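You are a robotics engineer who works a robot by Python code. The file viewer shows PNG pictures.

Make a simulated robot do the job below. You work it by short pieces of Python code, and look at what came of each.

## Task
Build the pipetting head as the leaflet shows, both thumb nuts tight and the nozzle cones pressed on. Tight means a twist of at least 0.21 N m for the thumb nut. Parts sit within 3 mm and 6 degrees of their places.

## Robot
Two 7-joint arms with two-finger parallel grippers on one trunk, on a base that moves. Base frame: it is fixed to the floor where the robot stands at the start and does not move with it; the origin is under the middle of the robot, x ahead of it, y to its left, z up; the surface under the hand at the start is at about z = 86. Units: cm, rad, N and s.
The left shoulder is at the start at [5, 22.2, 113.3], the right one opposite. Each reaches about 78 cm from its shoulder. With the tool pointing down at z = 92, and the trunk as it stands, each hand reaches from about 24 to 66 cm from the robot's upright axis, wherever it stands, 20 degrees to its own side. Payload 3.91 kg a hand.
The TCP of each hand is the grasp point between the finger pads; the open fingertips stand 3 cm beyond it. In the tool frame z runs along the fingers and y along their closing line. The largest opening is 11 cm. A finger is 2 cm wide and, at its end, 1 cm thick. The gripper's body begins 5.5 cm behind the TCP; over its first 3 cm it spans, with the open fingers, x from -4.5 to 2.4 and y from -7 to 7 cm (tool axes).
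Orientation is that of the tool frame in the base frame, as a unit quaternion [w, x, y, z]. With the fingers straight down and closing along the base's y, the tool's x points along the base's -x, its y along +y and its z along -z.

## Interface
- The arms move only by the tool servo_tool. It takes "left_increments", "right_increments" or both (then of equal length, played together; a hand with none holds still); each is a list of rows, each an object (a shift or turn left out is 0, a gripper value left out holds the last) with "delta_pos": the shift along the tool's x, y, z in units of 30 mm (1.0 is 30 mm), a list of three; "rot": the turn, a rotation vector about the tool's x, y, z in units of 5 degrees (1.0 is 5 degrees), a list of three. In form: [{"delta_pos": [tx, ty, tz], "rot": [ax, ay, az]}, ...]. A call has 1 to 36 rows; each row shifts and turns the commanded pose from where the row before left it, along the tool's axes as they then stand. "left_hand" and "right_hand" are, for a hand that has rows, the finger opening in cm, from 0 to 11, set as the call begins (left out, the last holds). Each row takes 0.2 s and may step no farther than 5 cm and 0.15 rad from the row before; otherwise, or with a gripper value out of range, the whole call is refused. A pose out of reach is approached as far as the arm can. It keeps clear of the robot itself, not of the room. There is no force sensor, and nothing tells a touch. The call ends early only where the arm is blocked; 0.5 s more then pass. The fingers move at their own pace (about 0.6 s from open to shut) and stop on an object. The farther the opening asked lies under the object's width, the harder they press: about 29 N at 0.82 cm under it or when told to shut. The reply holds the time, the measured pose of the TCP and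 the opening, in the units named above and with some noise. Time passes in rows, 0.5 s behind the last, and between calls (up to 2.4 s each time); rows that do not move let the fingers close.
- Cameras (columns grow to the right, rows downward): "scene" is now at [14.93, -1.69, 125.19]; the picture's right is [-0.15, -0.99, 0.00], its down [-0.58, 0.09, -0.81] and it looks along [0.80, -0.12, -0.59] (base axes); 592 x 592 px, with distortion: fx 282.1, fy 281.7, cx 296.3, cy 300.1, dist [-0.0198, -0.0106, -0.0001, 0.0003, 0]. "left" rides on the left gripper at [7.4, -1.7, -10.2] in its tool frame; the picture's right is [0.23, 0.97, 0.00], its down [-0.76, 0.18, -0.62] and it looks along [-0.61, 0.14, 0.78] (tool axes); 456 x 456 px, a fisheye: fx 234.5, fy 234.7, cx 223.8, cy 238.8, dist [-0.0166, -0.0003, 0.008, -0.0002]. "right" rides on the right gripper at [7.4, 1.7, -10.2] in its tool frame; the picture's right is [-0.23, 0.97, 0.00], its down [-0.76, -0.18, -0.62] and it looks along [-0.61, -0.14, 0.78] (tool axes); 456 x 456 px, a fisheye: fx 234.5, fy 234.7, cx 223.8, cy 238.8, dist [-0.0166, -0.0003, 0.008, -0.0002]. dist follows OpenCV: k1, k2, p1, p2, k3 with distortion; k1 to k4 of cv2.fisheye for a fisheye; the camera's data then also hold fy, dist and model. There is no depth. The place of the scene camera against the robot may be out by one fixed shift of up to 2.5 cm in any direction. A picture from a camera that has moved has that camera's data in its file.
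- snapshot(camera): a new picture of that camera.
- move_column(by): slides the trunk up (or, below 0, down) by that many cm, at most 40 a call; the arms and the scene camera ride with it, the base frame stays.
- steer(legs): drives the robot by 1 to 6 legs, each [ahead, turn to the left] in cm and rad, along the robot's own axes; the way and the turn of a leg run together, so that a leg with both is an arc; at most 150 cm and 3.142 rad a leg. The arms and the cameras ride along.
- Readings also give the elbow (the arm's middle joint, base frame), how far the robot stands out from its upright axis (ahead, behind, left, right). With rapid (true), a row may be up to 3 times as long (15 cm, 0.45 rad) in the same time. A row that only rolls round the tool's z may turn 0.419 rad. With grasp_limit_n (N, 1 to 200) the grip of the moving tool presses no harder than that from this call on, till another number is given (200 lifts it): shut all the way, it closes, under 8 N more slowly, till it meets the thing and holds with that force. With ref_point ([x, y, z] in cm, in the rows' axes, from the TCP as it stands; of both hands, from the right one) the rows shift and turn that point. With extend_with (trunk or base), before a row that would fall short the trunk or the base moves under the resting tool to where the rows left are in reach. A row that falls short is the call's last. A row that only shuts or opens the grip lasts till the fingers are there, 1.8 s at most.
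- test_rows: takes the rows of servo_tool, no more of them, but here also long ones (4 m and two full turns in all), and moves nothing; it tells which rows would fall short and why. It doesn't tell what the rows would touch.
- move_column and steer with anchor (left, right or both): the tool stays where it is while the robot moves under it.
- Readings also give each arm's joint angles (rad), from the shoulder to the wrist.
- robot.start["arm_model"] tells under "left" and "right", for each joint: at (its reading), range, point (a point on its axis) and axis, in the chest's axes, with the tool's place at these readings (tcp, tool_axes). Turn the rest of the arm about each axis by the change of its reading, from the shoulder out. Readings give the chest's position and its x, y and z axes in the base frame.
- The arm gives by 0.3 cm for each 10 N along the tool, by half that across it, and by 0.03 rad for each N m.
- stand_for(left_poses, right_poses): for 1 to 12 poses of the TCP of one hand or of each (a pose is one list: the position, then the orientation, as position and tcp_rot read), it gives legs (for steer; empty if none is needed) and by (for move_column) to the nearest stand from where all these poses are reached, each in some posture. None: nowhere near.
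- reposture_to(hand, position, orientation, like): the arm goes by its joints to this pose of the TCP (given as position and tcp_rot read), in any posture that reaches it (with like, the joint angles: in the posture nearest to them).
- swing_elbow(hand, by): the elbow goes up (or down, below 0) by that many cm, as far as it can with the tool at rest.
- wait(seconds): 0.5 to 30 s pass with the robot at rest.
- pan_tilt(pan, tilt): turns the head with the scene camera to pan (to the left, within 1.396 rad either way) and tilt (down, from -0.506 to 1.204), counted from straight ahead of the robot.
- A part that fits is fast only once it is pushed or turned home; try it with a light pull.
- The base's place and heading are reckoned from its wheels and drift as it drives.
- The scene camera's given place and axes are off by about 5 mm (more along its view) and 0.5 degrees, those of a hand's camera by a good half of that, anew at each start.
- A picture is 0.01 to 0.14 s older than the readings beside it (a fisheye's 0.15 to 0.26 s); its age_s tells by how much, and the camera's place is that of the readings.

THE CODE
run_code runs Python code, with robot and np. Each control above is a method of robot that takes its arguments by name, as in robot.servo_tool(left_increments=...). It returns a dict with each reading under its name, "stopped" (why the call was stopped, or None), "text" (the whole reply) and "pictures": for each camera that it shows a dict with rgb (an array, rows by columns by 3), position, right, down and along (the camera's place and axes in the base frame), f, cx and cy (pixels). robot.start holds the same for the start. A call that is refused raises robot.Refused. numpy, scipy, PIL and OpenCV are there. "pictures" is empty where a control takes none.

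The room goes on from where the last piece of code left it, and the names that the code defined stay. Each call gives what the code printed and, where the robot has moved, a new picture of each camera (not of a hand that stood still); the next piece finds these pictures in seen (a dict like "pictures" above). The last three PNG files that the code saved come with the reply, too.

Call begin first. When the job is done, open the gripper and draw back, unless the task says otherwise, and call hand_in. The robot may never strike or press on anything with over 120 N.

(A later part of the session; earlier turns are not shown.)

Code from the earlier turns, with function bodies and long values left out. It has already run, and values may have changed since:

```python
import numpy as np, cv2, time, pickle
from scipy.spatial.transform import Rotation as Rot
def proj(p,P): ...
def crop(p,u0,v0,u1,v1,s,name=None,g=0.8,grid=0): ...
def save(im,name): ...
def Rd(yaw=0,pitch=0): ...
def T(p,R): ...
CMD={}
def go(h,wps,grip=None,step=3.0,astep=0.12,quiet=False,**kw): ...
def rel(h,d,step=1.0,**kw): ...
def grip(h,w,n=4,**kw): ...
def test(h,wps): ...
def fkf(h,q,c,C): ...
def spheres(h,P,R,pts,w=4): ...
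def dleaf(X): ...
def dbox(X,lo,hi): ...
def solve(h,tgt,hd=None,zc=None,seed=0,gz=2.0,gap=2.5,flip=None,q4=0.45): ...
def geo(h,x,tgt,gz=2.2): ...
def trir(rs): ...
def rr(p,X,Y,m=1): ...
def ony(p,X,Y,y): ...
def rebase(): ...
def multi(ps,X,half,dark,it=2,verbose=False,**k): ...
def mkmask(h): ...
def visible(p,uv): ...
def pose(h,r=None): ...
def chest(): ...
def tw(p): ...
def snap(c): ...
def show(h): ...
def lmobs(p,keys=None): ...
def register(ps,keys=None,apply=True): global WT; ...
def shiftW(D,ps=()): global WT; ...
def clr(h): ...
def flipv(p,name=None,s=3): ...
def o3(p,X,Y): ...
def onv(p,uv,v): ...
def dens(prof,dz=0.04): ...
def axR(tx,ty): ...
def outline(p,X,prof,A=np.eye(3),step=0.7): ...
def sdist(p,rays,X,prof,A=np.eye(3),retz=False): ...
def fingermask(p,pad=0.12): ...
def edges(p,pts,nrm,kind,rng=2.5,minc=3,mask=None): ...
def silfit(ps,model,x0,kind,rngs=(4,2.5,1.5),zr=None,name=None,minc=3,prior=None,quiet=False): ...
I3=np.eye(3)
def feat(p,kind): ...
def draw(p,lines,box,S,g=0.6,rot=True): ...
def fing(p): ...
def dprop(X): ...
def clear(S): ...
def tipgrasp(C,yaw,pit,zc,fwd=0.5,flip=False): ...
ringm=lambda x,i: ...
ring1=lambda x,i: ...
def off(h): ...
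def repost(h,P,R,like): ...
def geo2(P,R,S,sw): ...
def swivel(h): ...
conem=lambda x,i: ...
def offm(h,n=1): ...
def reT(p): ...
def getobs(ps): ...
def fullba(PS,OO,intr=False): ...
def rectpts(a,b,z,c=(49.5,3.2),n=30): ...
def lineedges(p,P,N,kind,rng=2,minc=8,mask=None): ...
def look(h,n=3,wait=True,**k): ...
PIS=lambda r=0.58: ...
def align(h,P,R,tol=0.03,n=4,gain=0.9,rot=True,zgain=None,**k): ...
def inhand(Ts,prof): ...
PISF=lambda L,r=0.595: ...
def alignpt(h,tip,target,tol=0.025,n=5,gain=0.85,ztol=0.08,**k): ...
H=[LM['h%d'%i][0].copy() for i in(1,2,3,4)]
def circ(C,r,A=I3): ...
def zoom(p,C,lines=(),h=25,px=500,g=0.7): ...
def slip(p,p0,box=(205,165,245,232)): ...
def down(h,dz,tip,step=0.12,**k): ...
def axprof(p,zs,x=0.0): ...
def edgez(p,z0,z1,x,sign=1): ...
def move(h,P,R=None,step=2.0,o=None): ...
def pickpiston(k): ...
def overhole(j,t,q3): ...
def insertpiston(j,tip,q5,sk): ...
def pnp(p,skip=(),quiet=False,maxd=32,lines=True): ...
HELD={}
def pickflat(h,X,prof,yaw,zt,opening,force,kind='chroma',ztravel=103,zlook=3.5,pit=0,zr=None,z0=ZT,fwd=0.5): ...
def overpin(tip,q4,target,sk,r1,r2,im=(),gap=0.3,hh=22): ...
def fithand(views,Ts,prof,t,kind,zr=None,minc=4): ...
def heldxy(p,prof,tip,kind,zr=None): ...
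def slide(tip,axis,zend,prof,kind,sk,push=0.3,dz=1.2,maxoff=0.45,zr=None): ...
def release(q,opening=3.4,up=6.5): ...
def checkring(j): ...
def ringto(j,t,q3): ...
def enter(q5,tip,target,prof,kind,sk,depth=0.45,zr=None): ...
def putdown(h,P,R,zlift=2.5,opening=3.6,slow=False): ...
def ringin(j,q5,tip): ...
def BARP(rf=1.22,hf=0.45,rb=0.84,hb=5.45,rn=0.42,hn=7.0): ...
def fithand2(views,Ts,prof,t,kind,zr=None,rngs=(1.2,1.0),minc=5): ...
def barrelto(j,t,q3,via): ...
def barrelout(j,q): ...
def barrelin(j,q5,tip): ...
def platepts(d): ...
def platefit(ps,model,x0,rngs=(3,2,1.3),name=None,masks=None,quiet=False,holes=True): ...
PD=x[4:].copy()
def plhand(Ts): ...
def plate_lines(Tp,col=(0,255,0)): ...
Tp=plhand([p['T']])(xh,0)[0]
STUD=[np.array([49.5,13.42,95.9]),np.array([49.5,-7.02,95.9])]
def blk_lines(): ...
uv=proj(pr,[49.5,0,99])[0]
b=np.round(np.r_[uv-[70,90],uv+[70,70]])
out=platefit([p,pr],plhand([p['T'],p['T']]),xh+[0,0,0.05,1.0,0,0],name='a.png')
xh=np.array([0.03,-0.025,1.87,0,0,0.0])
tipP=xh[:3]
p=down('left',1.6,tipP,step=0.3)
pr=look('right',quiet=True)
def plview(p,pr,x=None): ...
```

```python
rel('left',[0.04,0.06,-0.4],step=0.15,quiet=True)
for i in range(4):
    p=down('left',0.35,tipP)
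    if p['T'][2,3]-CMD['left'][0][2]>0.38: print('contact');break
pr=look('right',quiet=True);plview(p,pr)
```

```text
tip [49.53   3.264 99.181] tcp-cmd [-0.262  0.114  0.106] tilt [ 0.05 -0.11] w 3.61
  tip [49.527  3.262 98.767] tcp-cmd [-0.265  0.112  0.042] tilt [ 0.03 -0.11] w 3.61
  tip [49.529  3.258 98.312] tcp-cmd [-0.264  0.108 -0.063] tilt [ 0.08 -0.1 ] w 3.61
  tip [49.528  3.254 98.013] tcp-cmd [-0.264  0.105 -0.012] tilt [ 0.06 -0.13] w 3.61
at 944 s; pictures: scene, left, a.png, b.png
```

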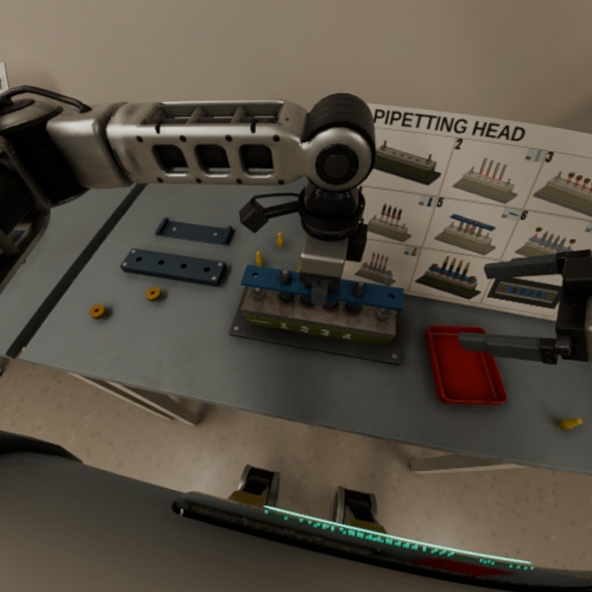

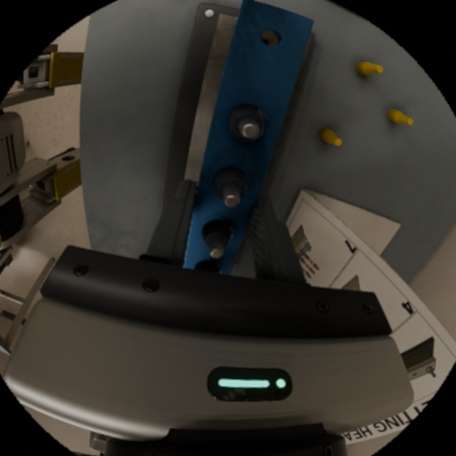

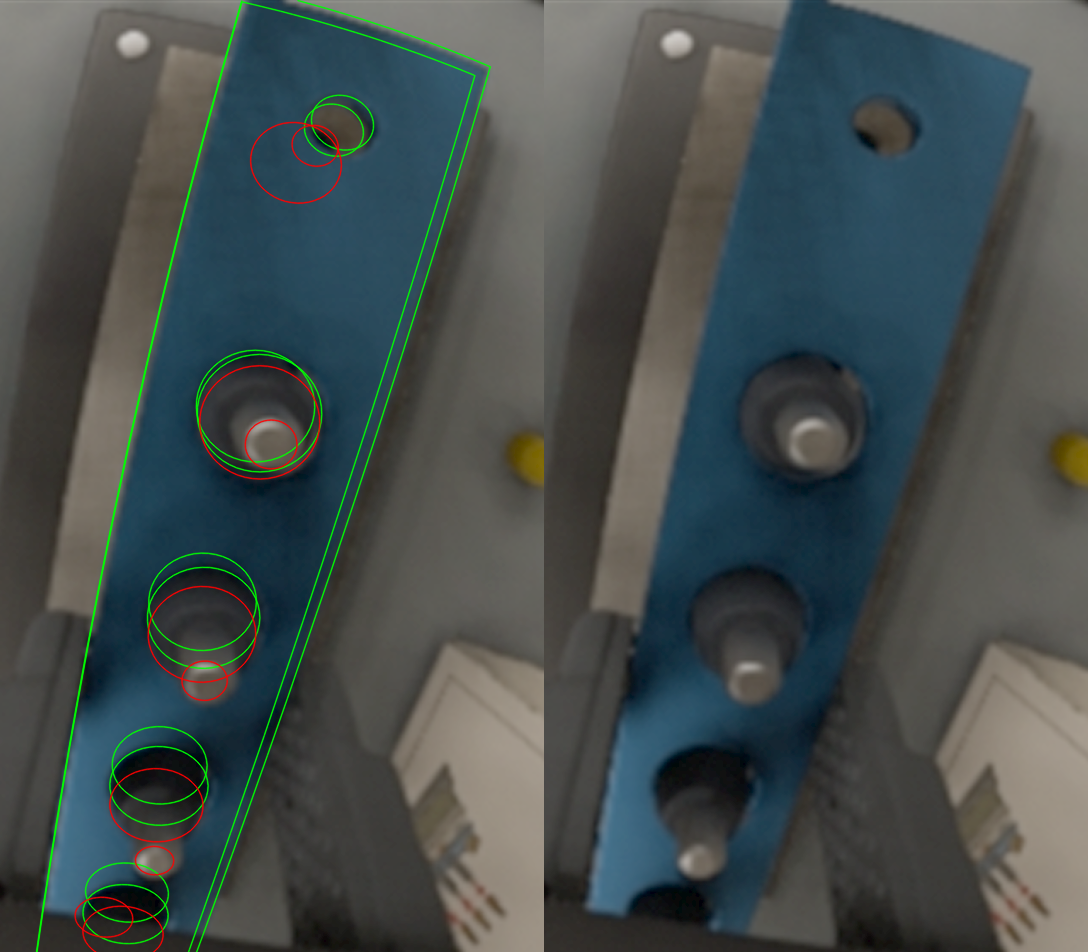

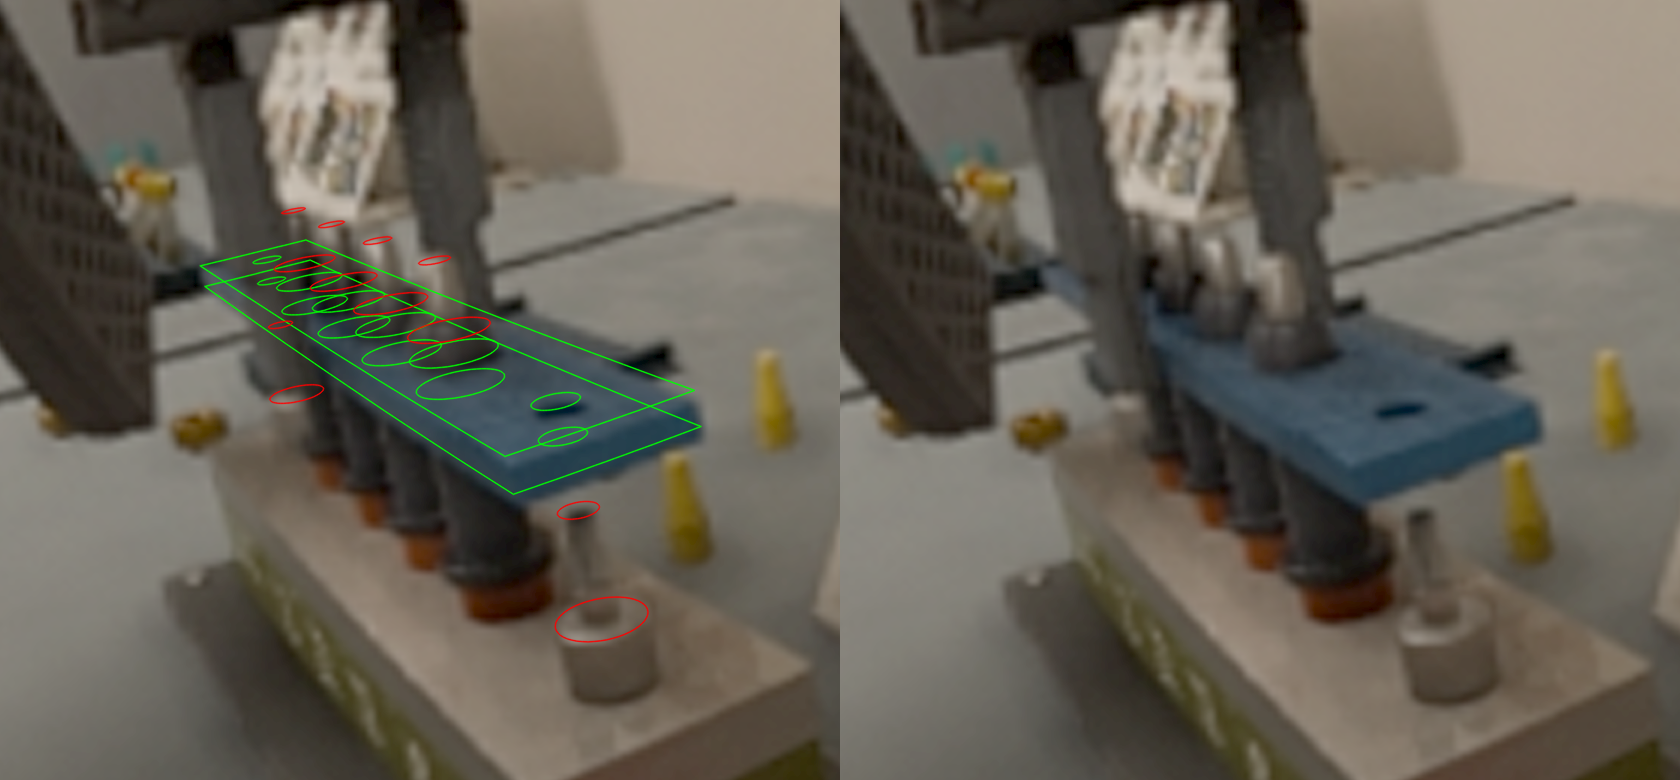

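```python
for i in range(3):
    p=down('left',0.42,tipP,step=0.15)
    if p['T'][2,3]-CMD['left'][0][2]>0.38: print('contact');break
pr=look('right',quiet=True);plview(p,pr)
Tp=plhand([p['T']])(xh,0)[0]
save(np.hstack([zoom(p,STUD[0],plate_lines(Tp)+blk_lines(),h=18),zoom(p,STUD[0],h=18)]),'c.png')
```

```text
tip [49.569  3.243 97.631] tcp-cmd [-0.223  0.092  0.026] tilt [ 0.04 -0.07] w 3.61
  tip [49.581  3.282 97.263] tcp-cmd [-0.212  0.132  0.078] tilt [ 0.08 -0.13] w 3.61
  tip [49.525  3.268 96.771] tcp-cmd [-0.268  0.119  0.006] tilt [ 0.06 -0.14] w 3.61
at 949 s; pictures: scene, left, a.png, b.png, c.png
```

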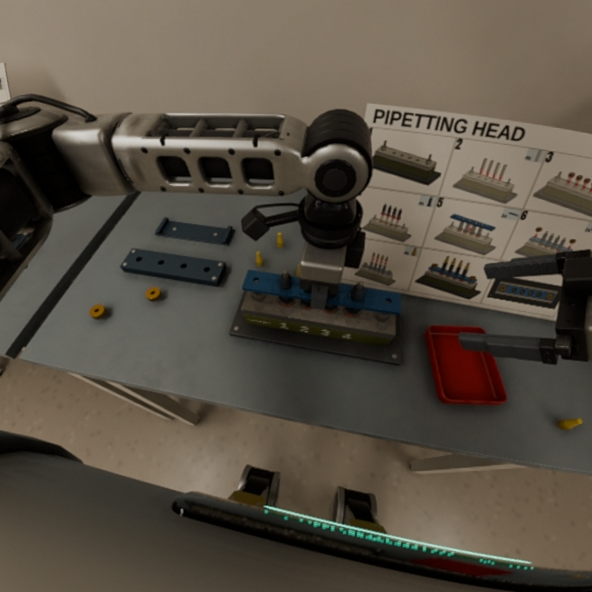

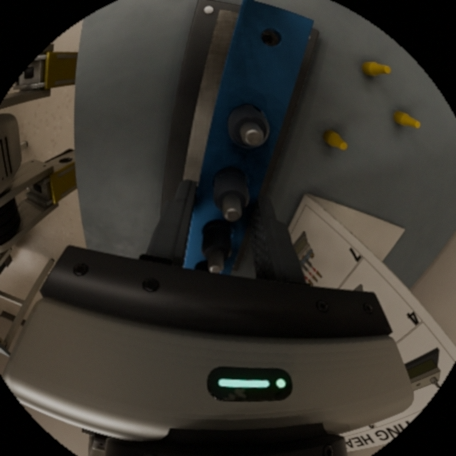

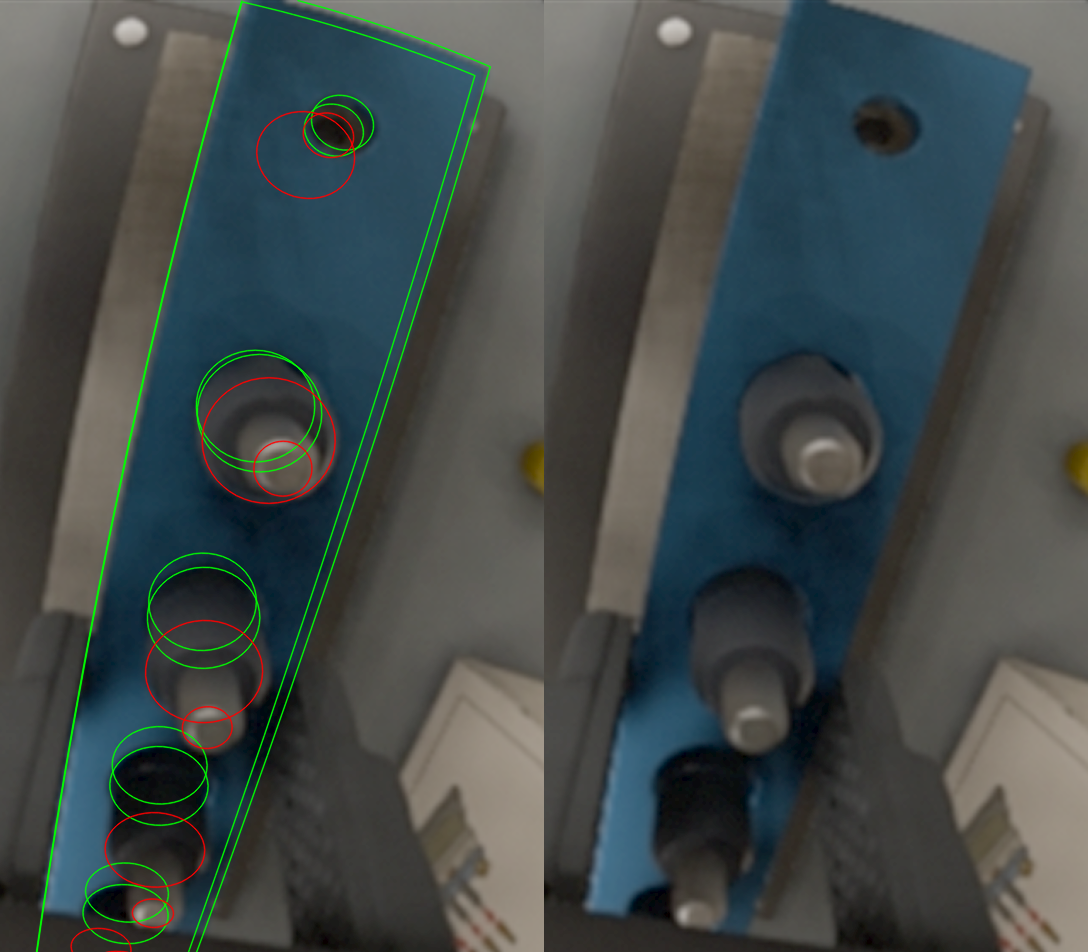

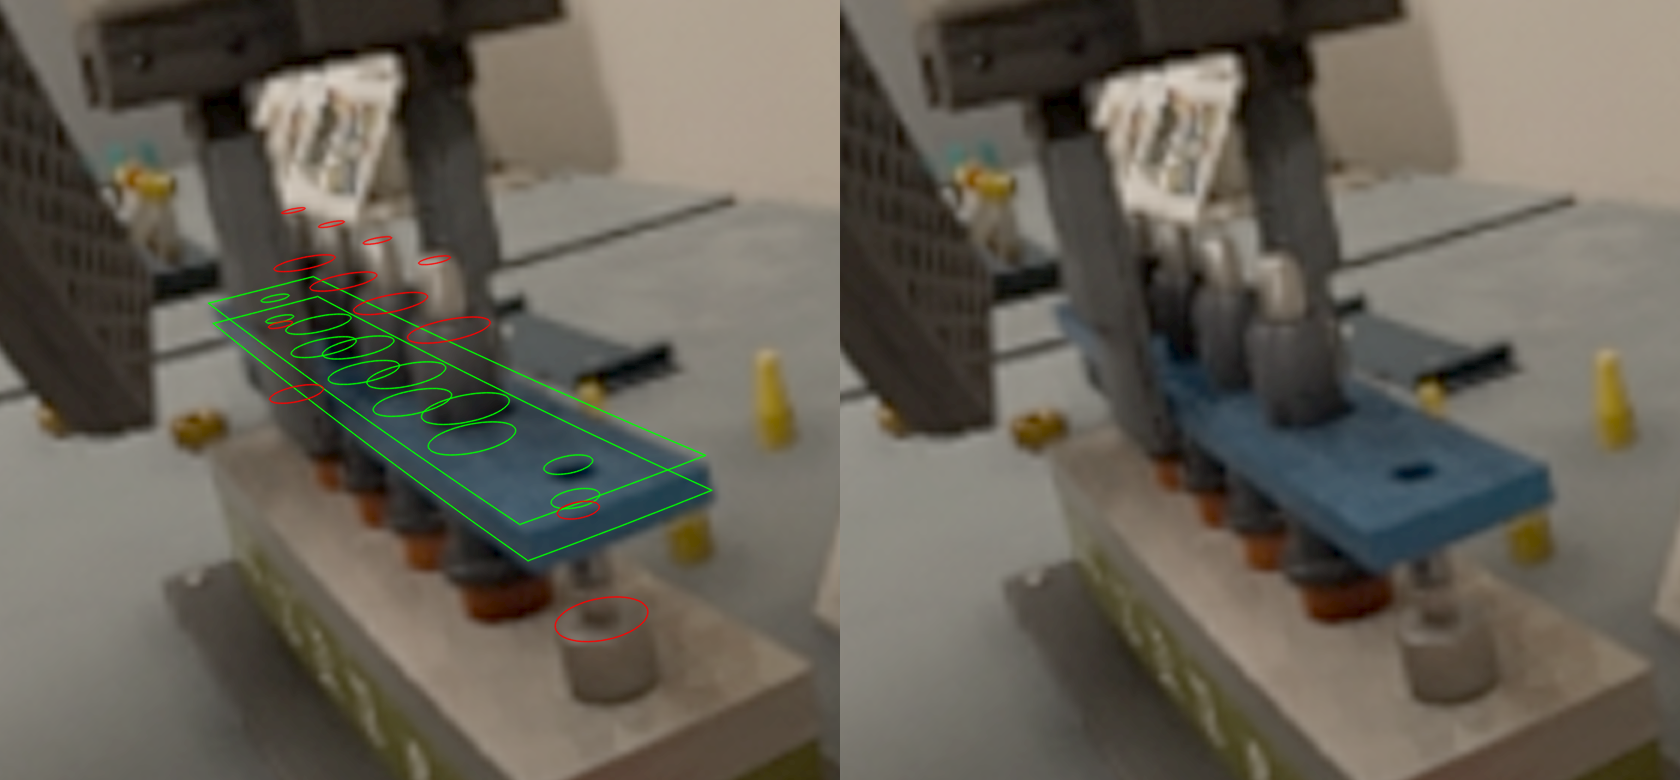

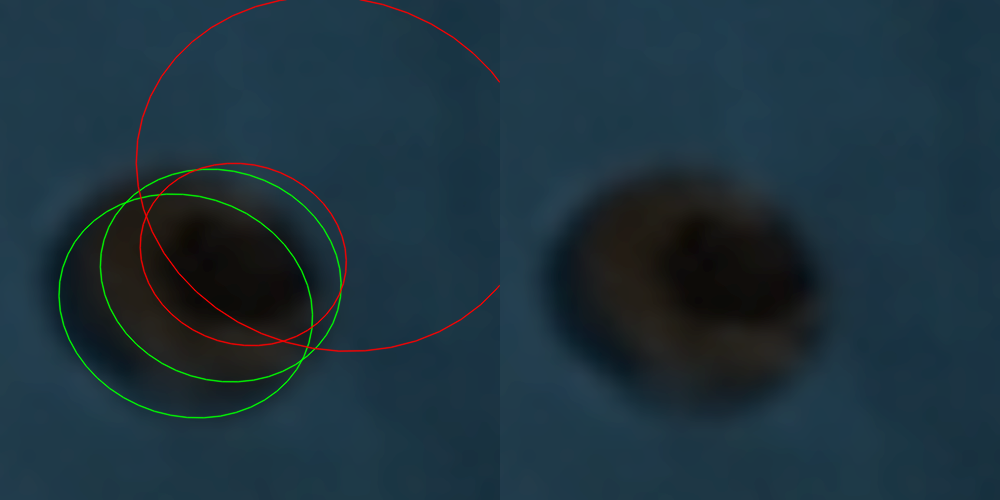

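```python
rel('left',[-0.04,-0.08,0],step=0.1,quiet=True)
for i in range(4):
    p=down('left',0.3,tipP,step=0.12)
    if p['T'][2,3]-CMD['left'][0][2]>0.33: print('contact');break
pr=look('right',quiet=True);plview(p,pr)
```

```text
tip [49.454  3.177 96.422] tcp-cmd [-0.298  0.105 -0.043] tilt [ 0.03 -0.08] w 3.61
  tip [49.431  3.268 96.118] tcp-cmd [-0.322  0.197 -0.047] tilt [ 0.06 -0.08] w 3.61
  tip [49.42   3.176 95.91 ] tcp-cmd [-0.33   0.106  0.045] tilt [-0.   -0.12] w 3.61
  tip [49.426  3.199 95.621] tcp-cmd [-0.326  0.127  0.056] tilt [ 0.06 -0.07] w 3.61
at 956 s; pictures: scene, left, a.png, b.png
```

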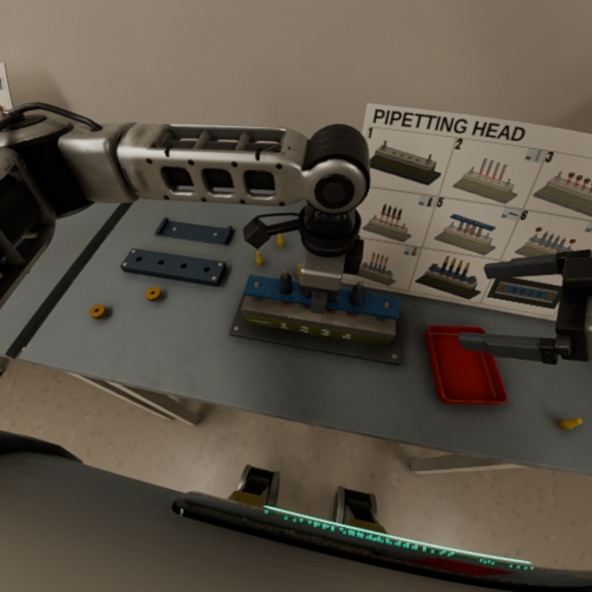

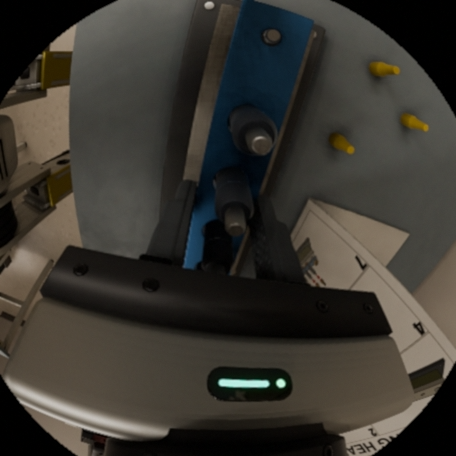

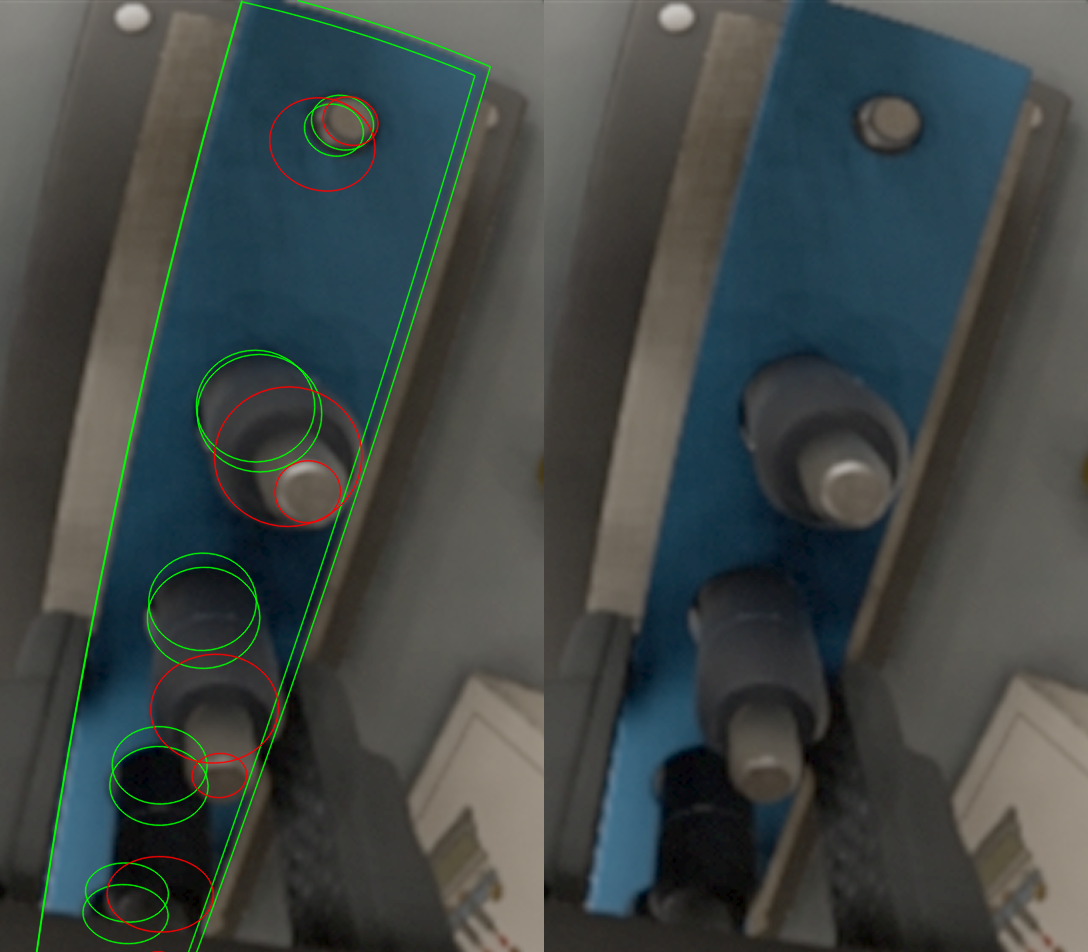

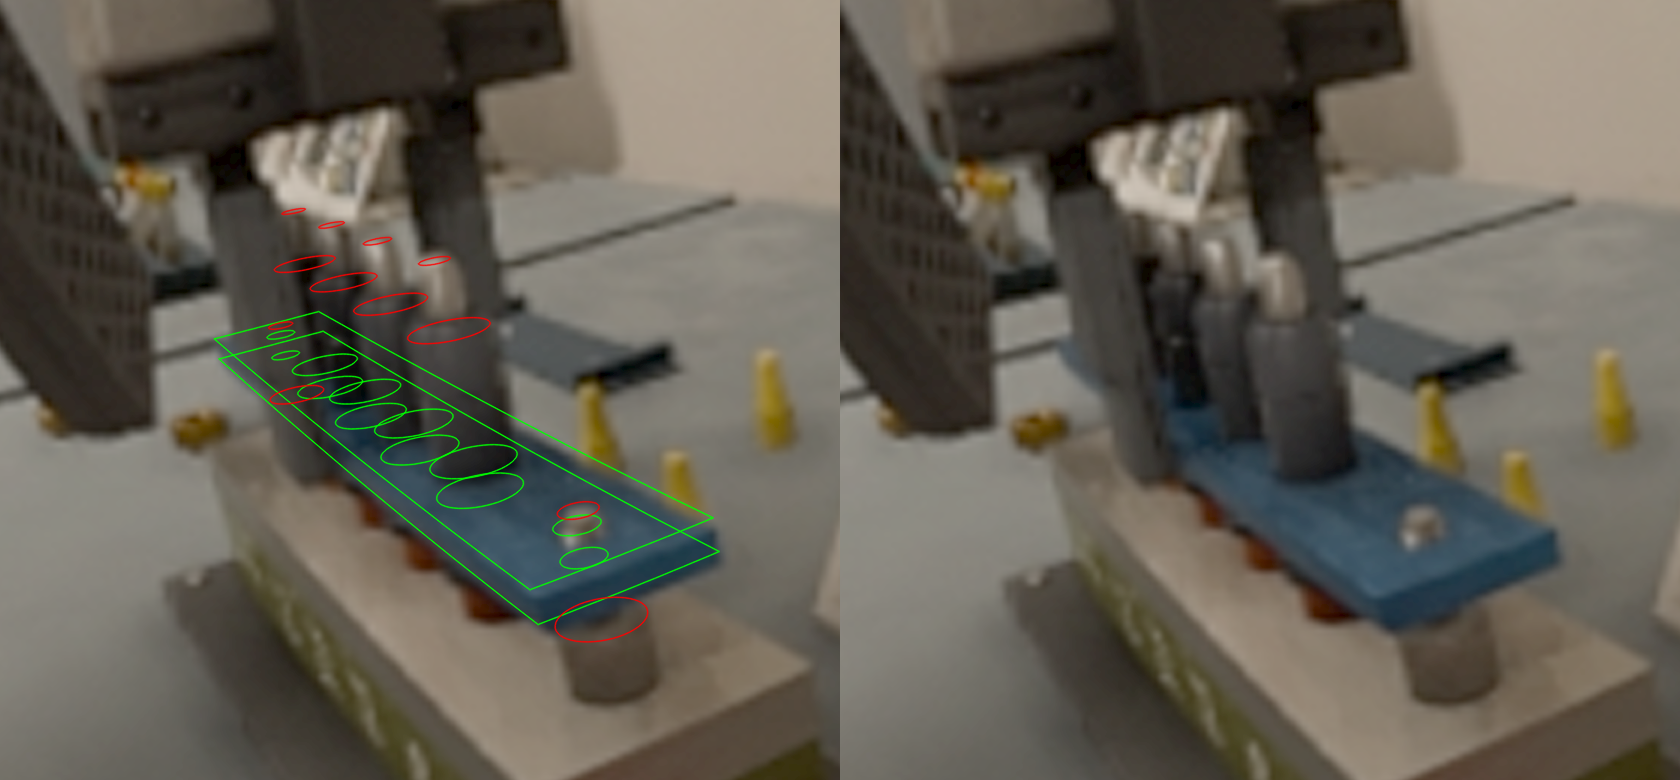

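```python
rel('left',[0.04,0,-0.5],step=0.15,quiet=True)
for i in range(6):
    p=down('left',0.25,tipP,step=0.12)
    if p['T'][2,3]-CMD['left'][0][2]>0.28: print('contact');break
pr=look('right',quiet=True);plview(p,pr)
```

```text
tip [49.533  3.12  94.92 ] tcp-cmd [-0.26   0.042  0.105] tilt [0.06 0.13] w 3.61
  tip [49.538  3.14  94.672] tcp-cmd [-0.254  0.06   0.106] tilt [0.04 0.18] w 3.61
  tip [49.532  3.167 94.562] tcp-cmd [-0.26   0.098  0.247] tilt [ 0.03 -0.15] w 3.61
  tip [49.533  3.167 94.555] tcp-cmd [-0.263  0.095  0.49 ] tilt [ 0.16 -0.06] w 3.61
contact
at 962 s; pictures: scene, left, a.png, b.png
```

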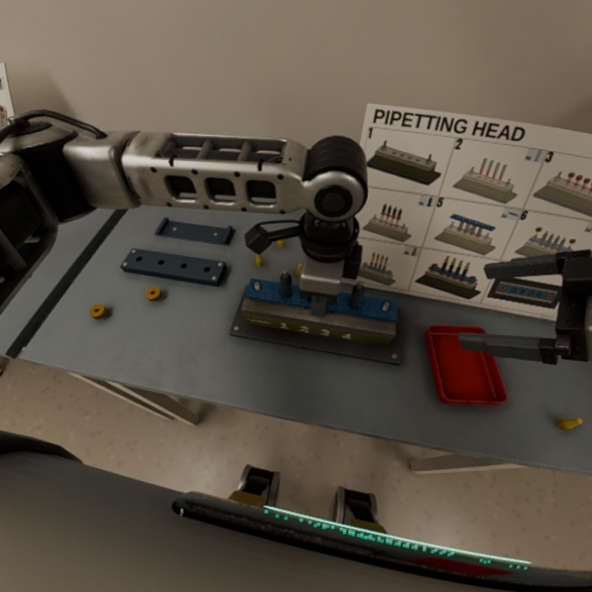

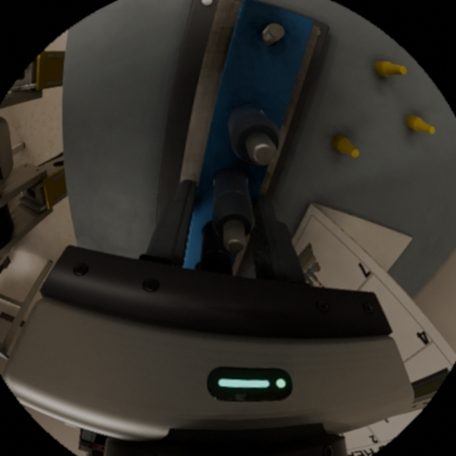

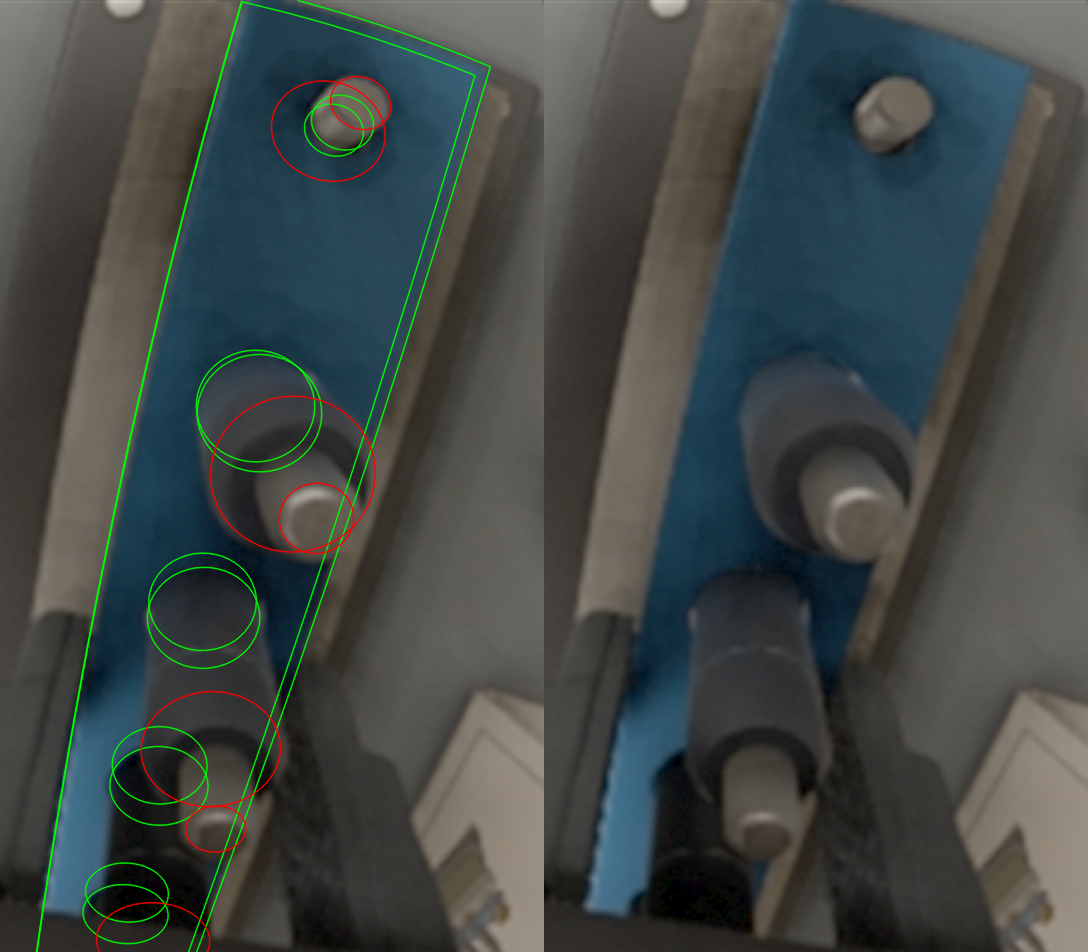

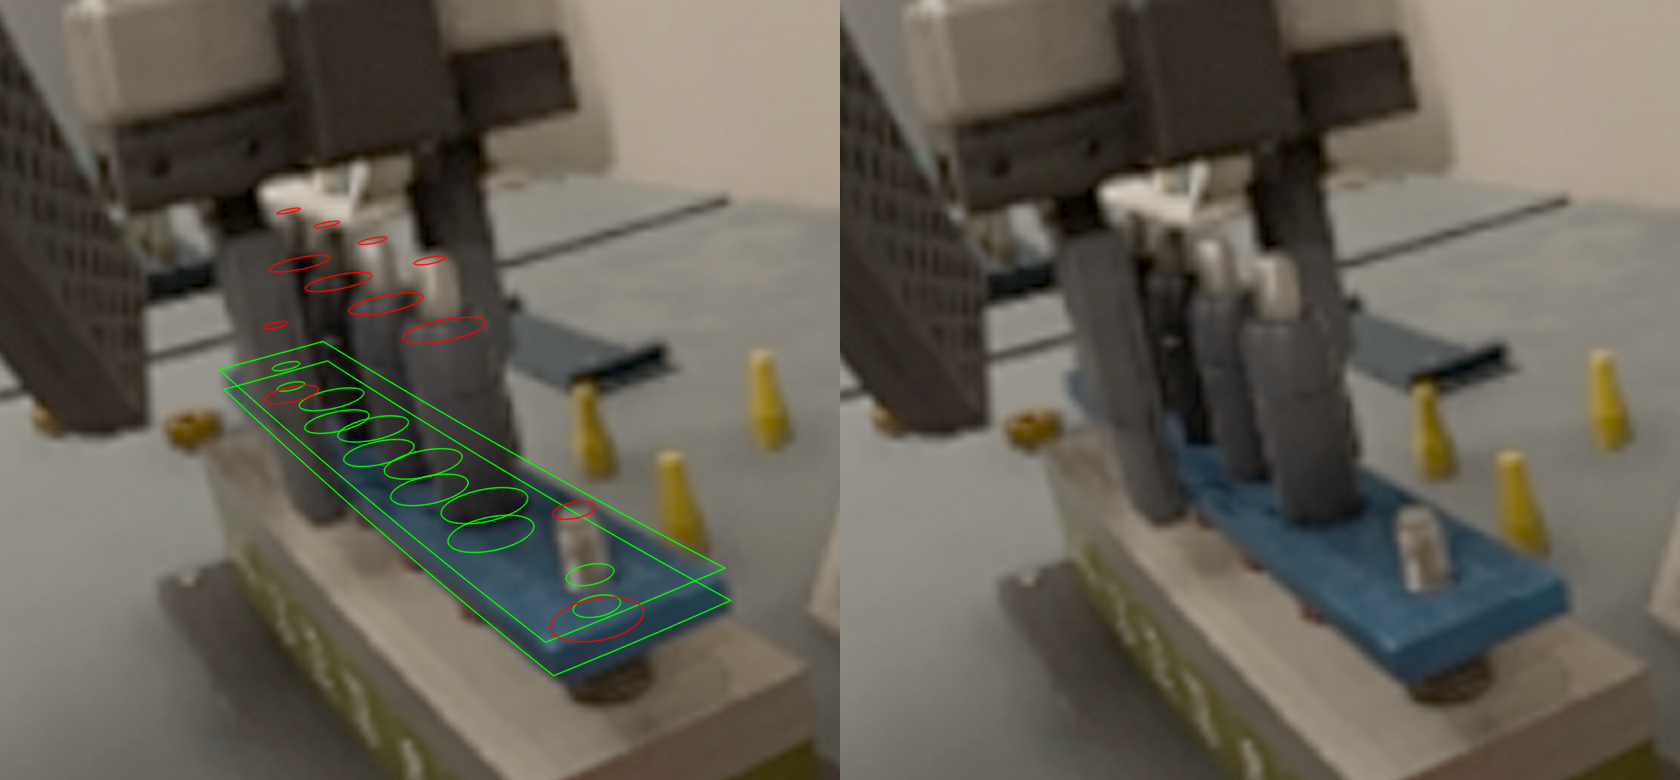

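```python
rel('left',[0,0,0.3],step=0.15,quiet=True)
grip('left',5.2,n=4,grasp_limit_n=15)
rel('left',[0,0,8.5],step=1.2,quiet=True)
HELD['left']=None
p=look('left');pr=look('right')
def plw(x,i): return (T(x[:3],Rot.from_rotvec(x[3:6],degrees=True).as_matrix()),PD)
xw=platefit([p,pr],plw,np.array([49.5,3.2,94.35,0,0,0]),name='a.png')
scn=robot.snapshot(camera='scene')['pictures']['scene']
save(crop(scn['rgb'],220,250,420,370,8,g=0.7),'b.png')
```

```text
width 5.17
 pnp left ['s1', 's3'] 48 d [-0.072  0.02   0.004] sd [0.03  0.019 0.031] med 0.20 tcp [ 49.346   3.172 104.916]
 pnp right ['s2', 's4'] 32 d [-0.096  0.02  -0.067] sd [0.025 0.026 0.058] med 0.32 tcp [ 46.348 -18.123 104.407]
plate [49.551  3.175 94.348 -0.921  5.662 -0.361] n [164, 133] med px 0.40
at 967 s; pictures: scene, left, a.png, b.png
```

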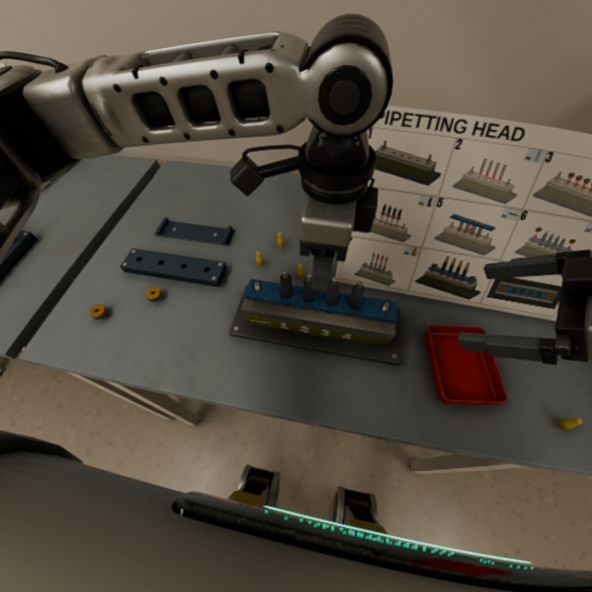

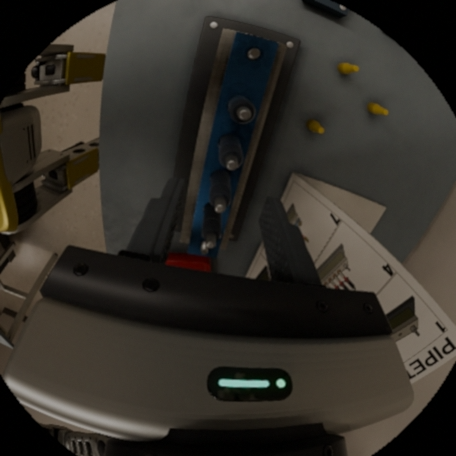

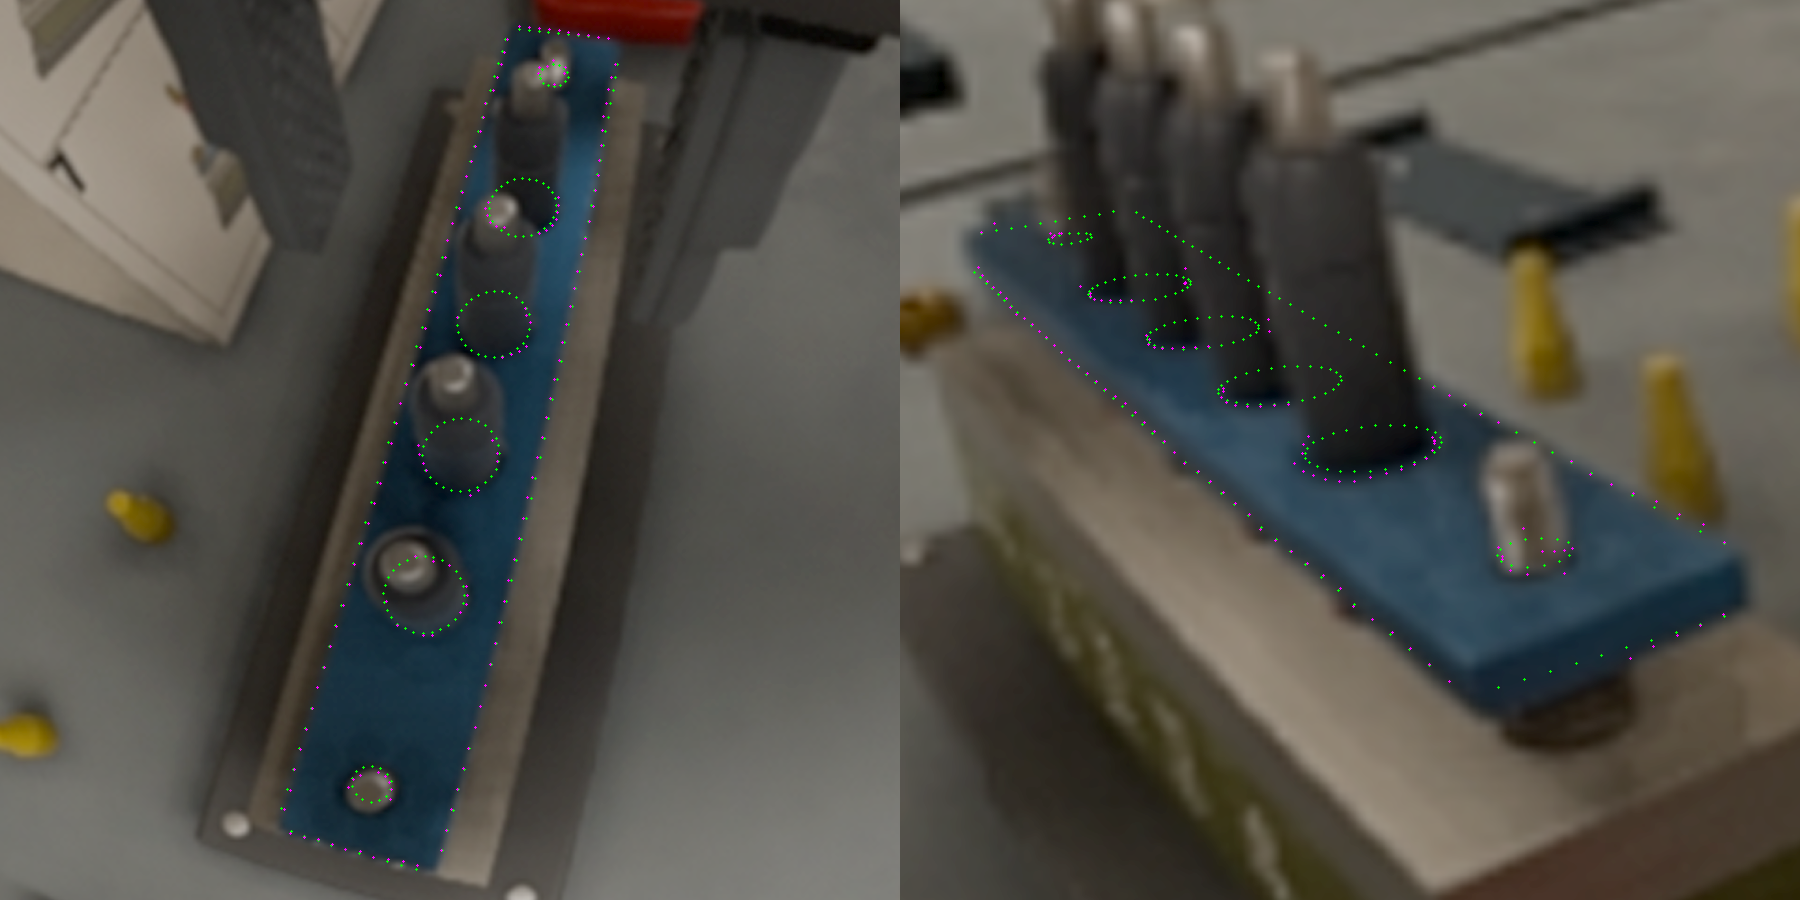

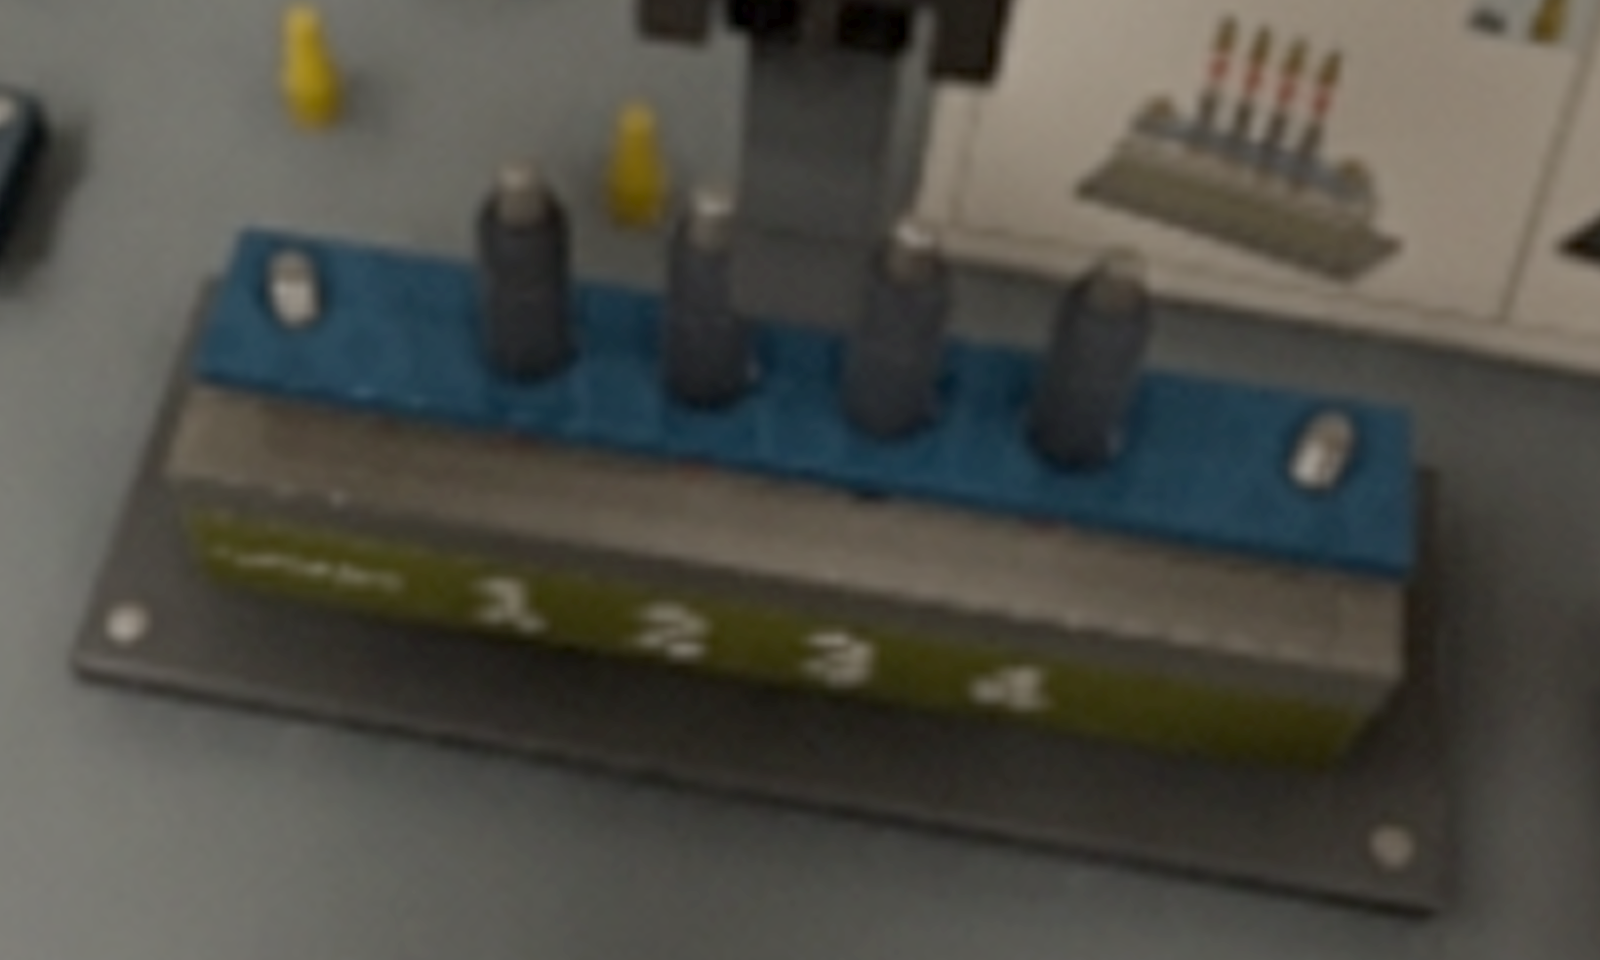

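```python
W=[([45.5,-18,101],Rd(60,62)),([45,-17.5,98.0],Rd(55,72))]
print(test('right',W)['text'])
for P,R in W: print(np.array(P)+R@[7.4,1.7,-10.2])
```

```text
every row is in reach
every row is in reach
[ 37.788 -27.958  99.255]
[ 36.732 -26.345  94.114]
at 967 s; pictures: scene
```

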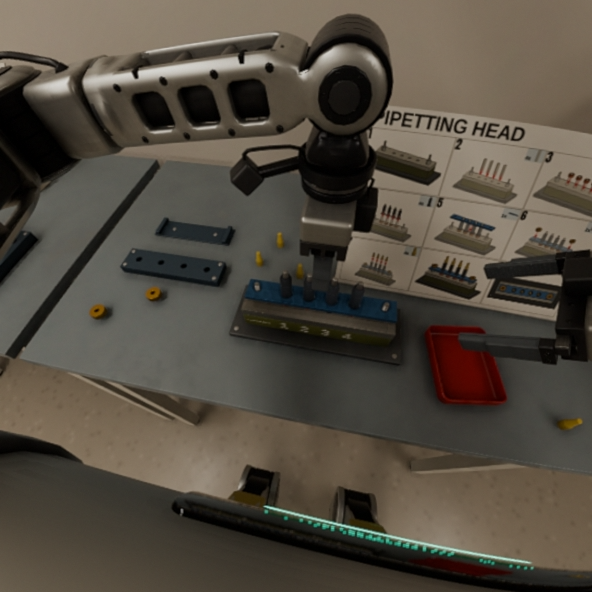

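```python
go('right',W,step=1.5,astep=0.09)
pr=look('right')
uv=proj(pr,[49.5,1,95])[0];b=np.round(np.r_[uv-[85,55],uv+[95,45]])
Tp=T([49.5,3.2,94.33],I3)
save(draw(pr,[],b,9),'a.png');save(draw(pr,plate_lines(Tp)+blk_lines(),b,9),'b.png')
```

```text
right [ 44.99 -17.55  97.99] ypr [ 54.2 -72.    0.8] w 10.99 q [2.009, 1.66, -2.58, 2.485, 2.393, -0.044, -1.325] elb [ 17. -53. 113.] zc 115.66
  est-cmd [-0.044 -0.016 -0.014] [ 0.064  0.253 -0.014]
 pnp right ['s4'] 24 d [-0.068  0.042 -0.037] sd [0.021 0.029 0.068] med 0.36 tcp [ 44.887 -17.47   97.946]
at 973 s; pictures: scene, right, a.png, b.png
```

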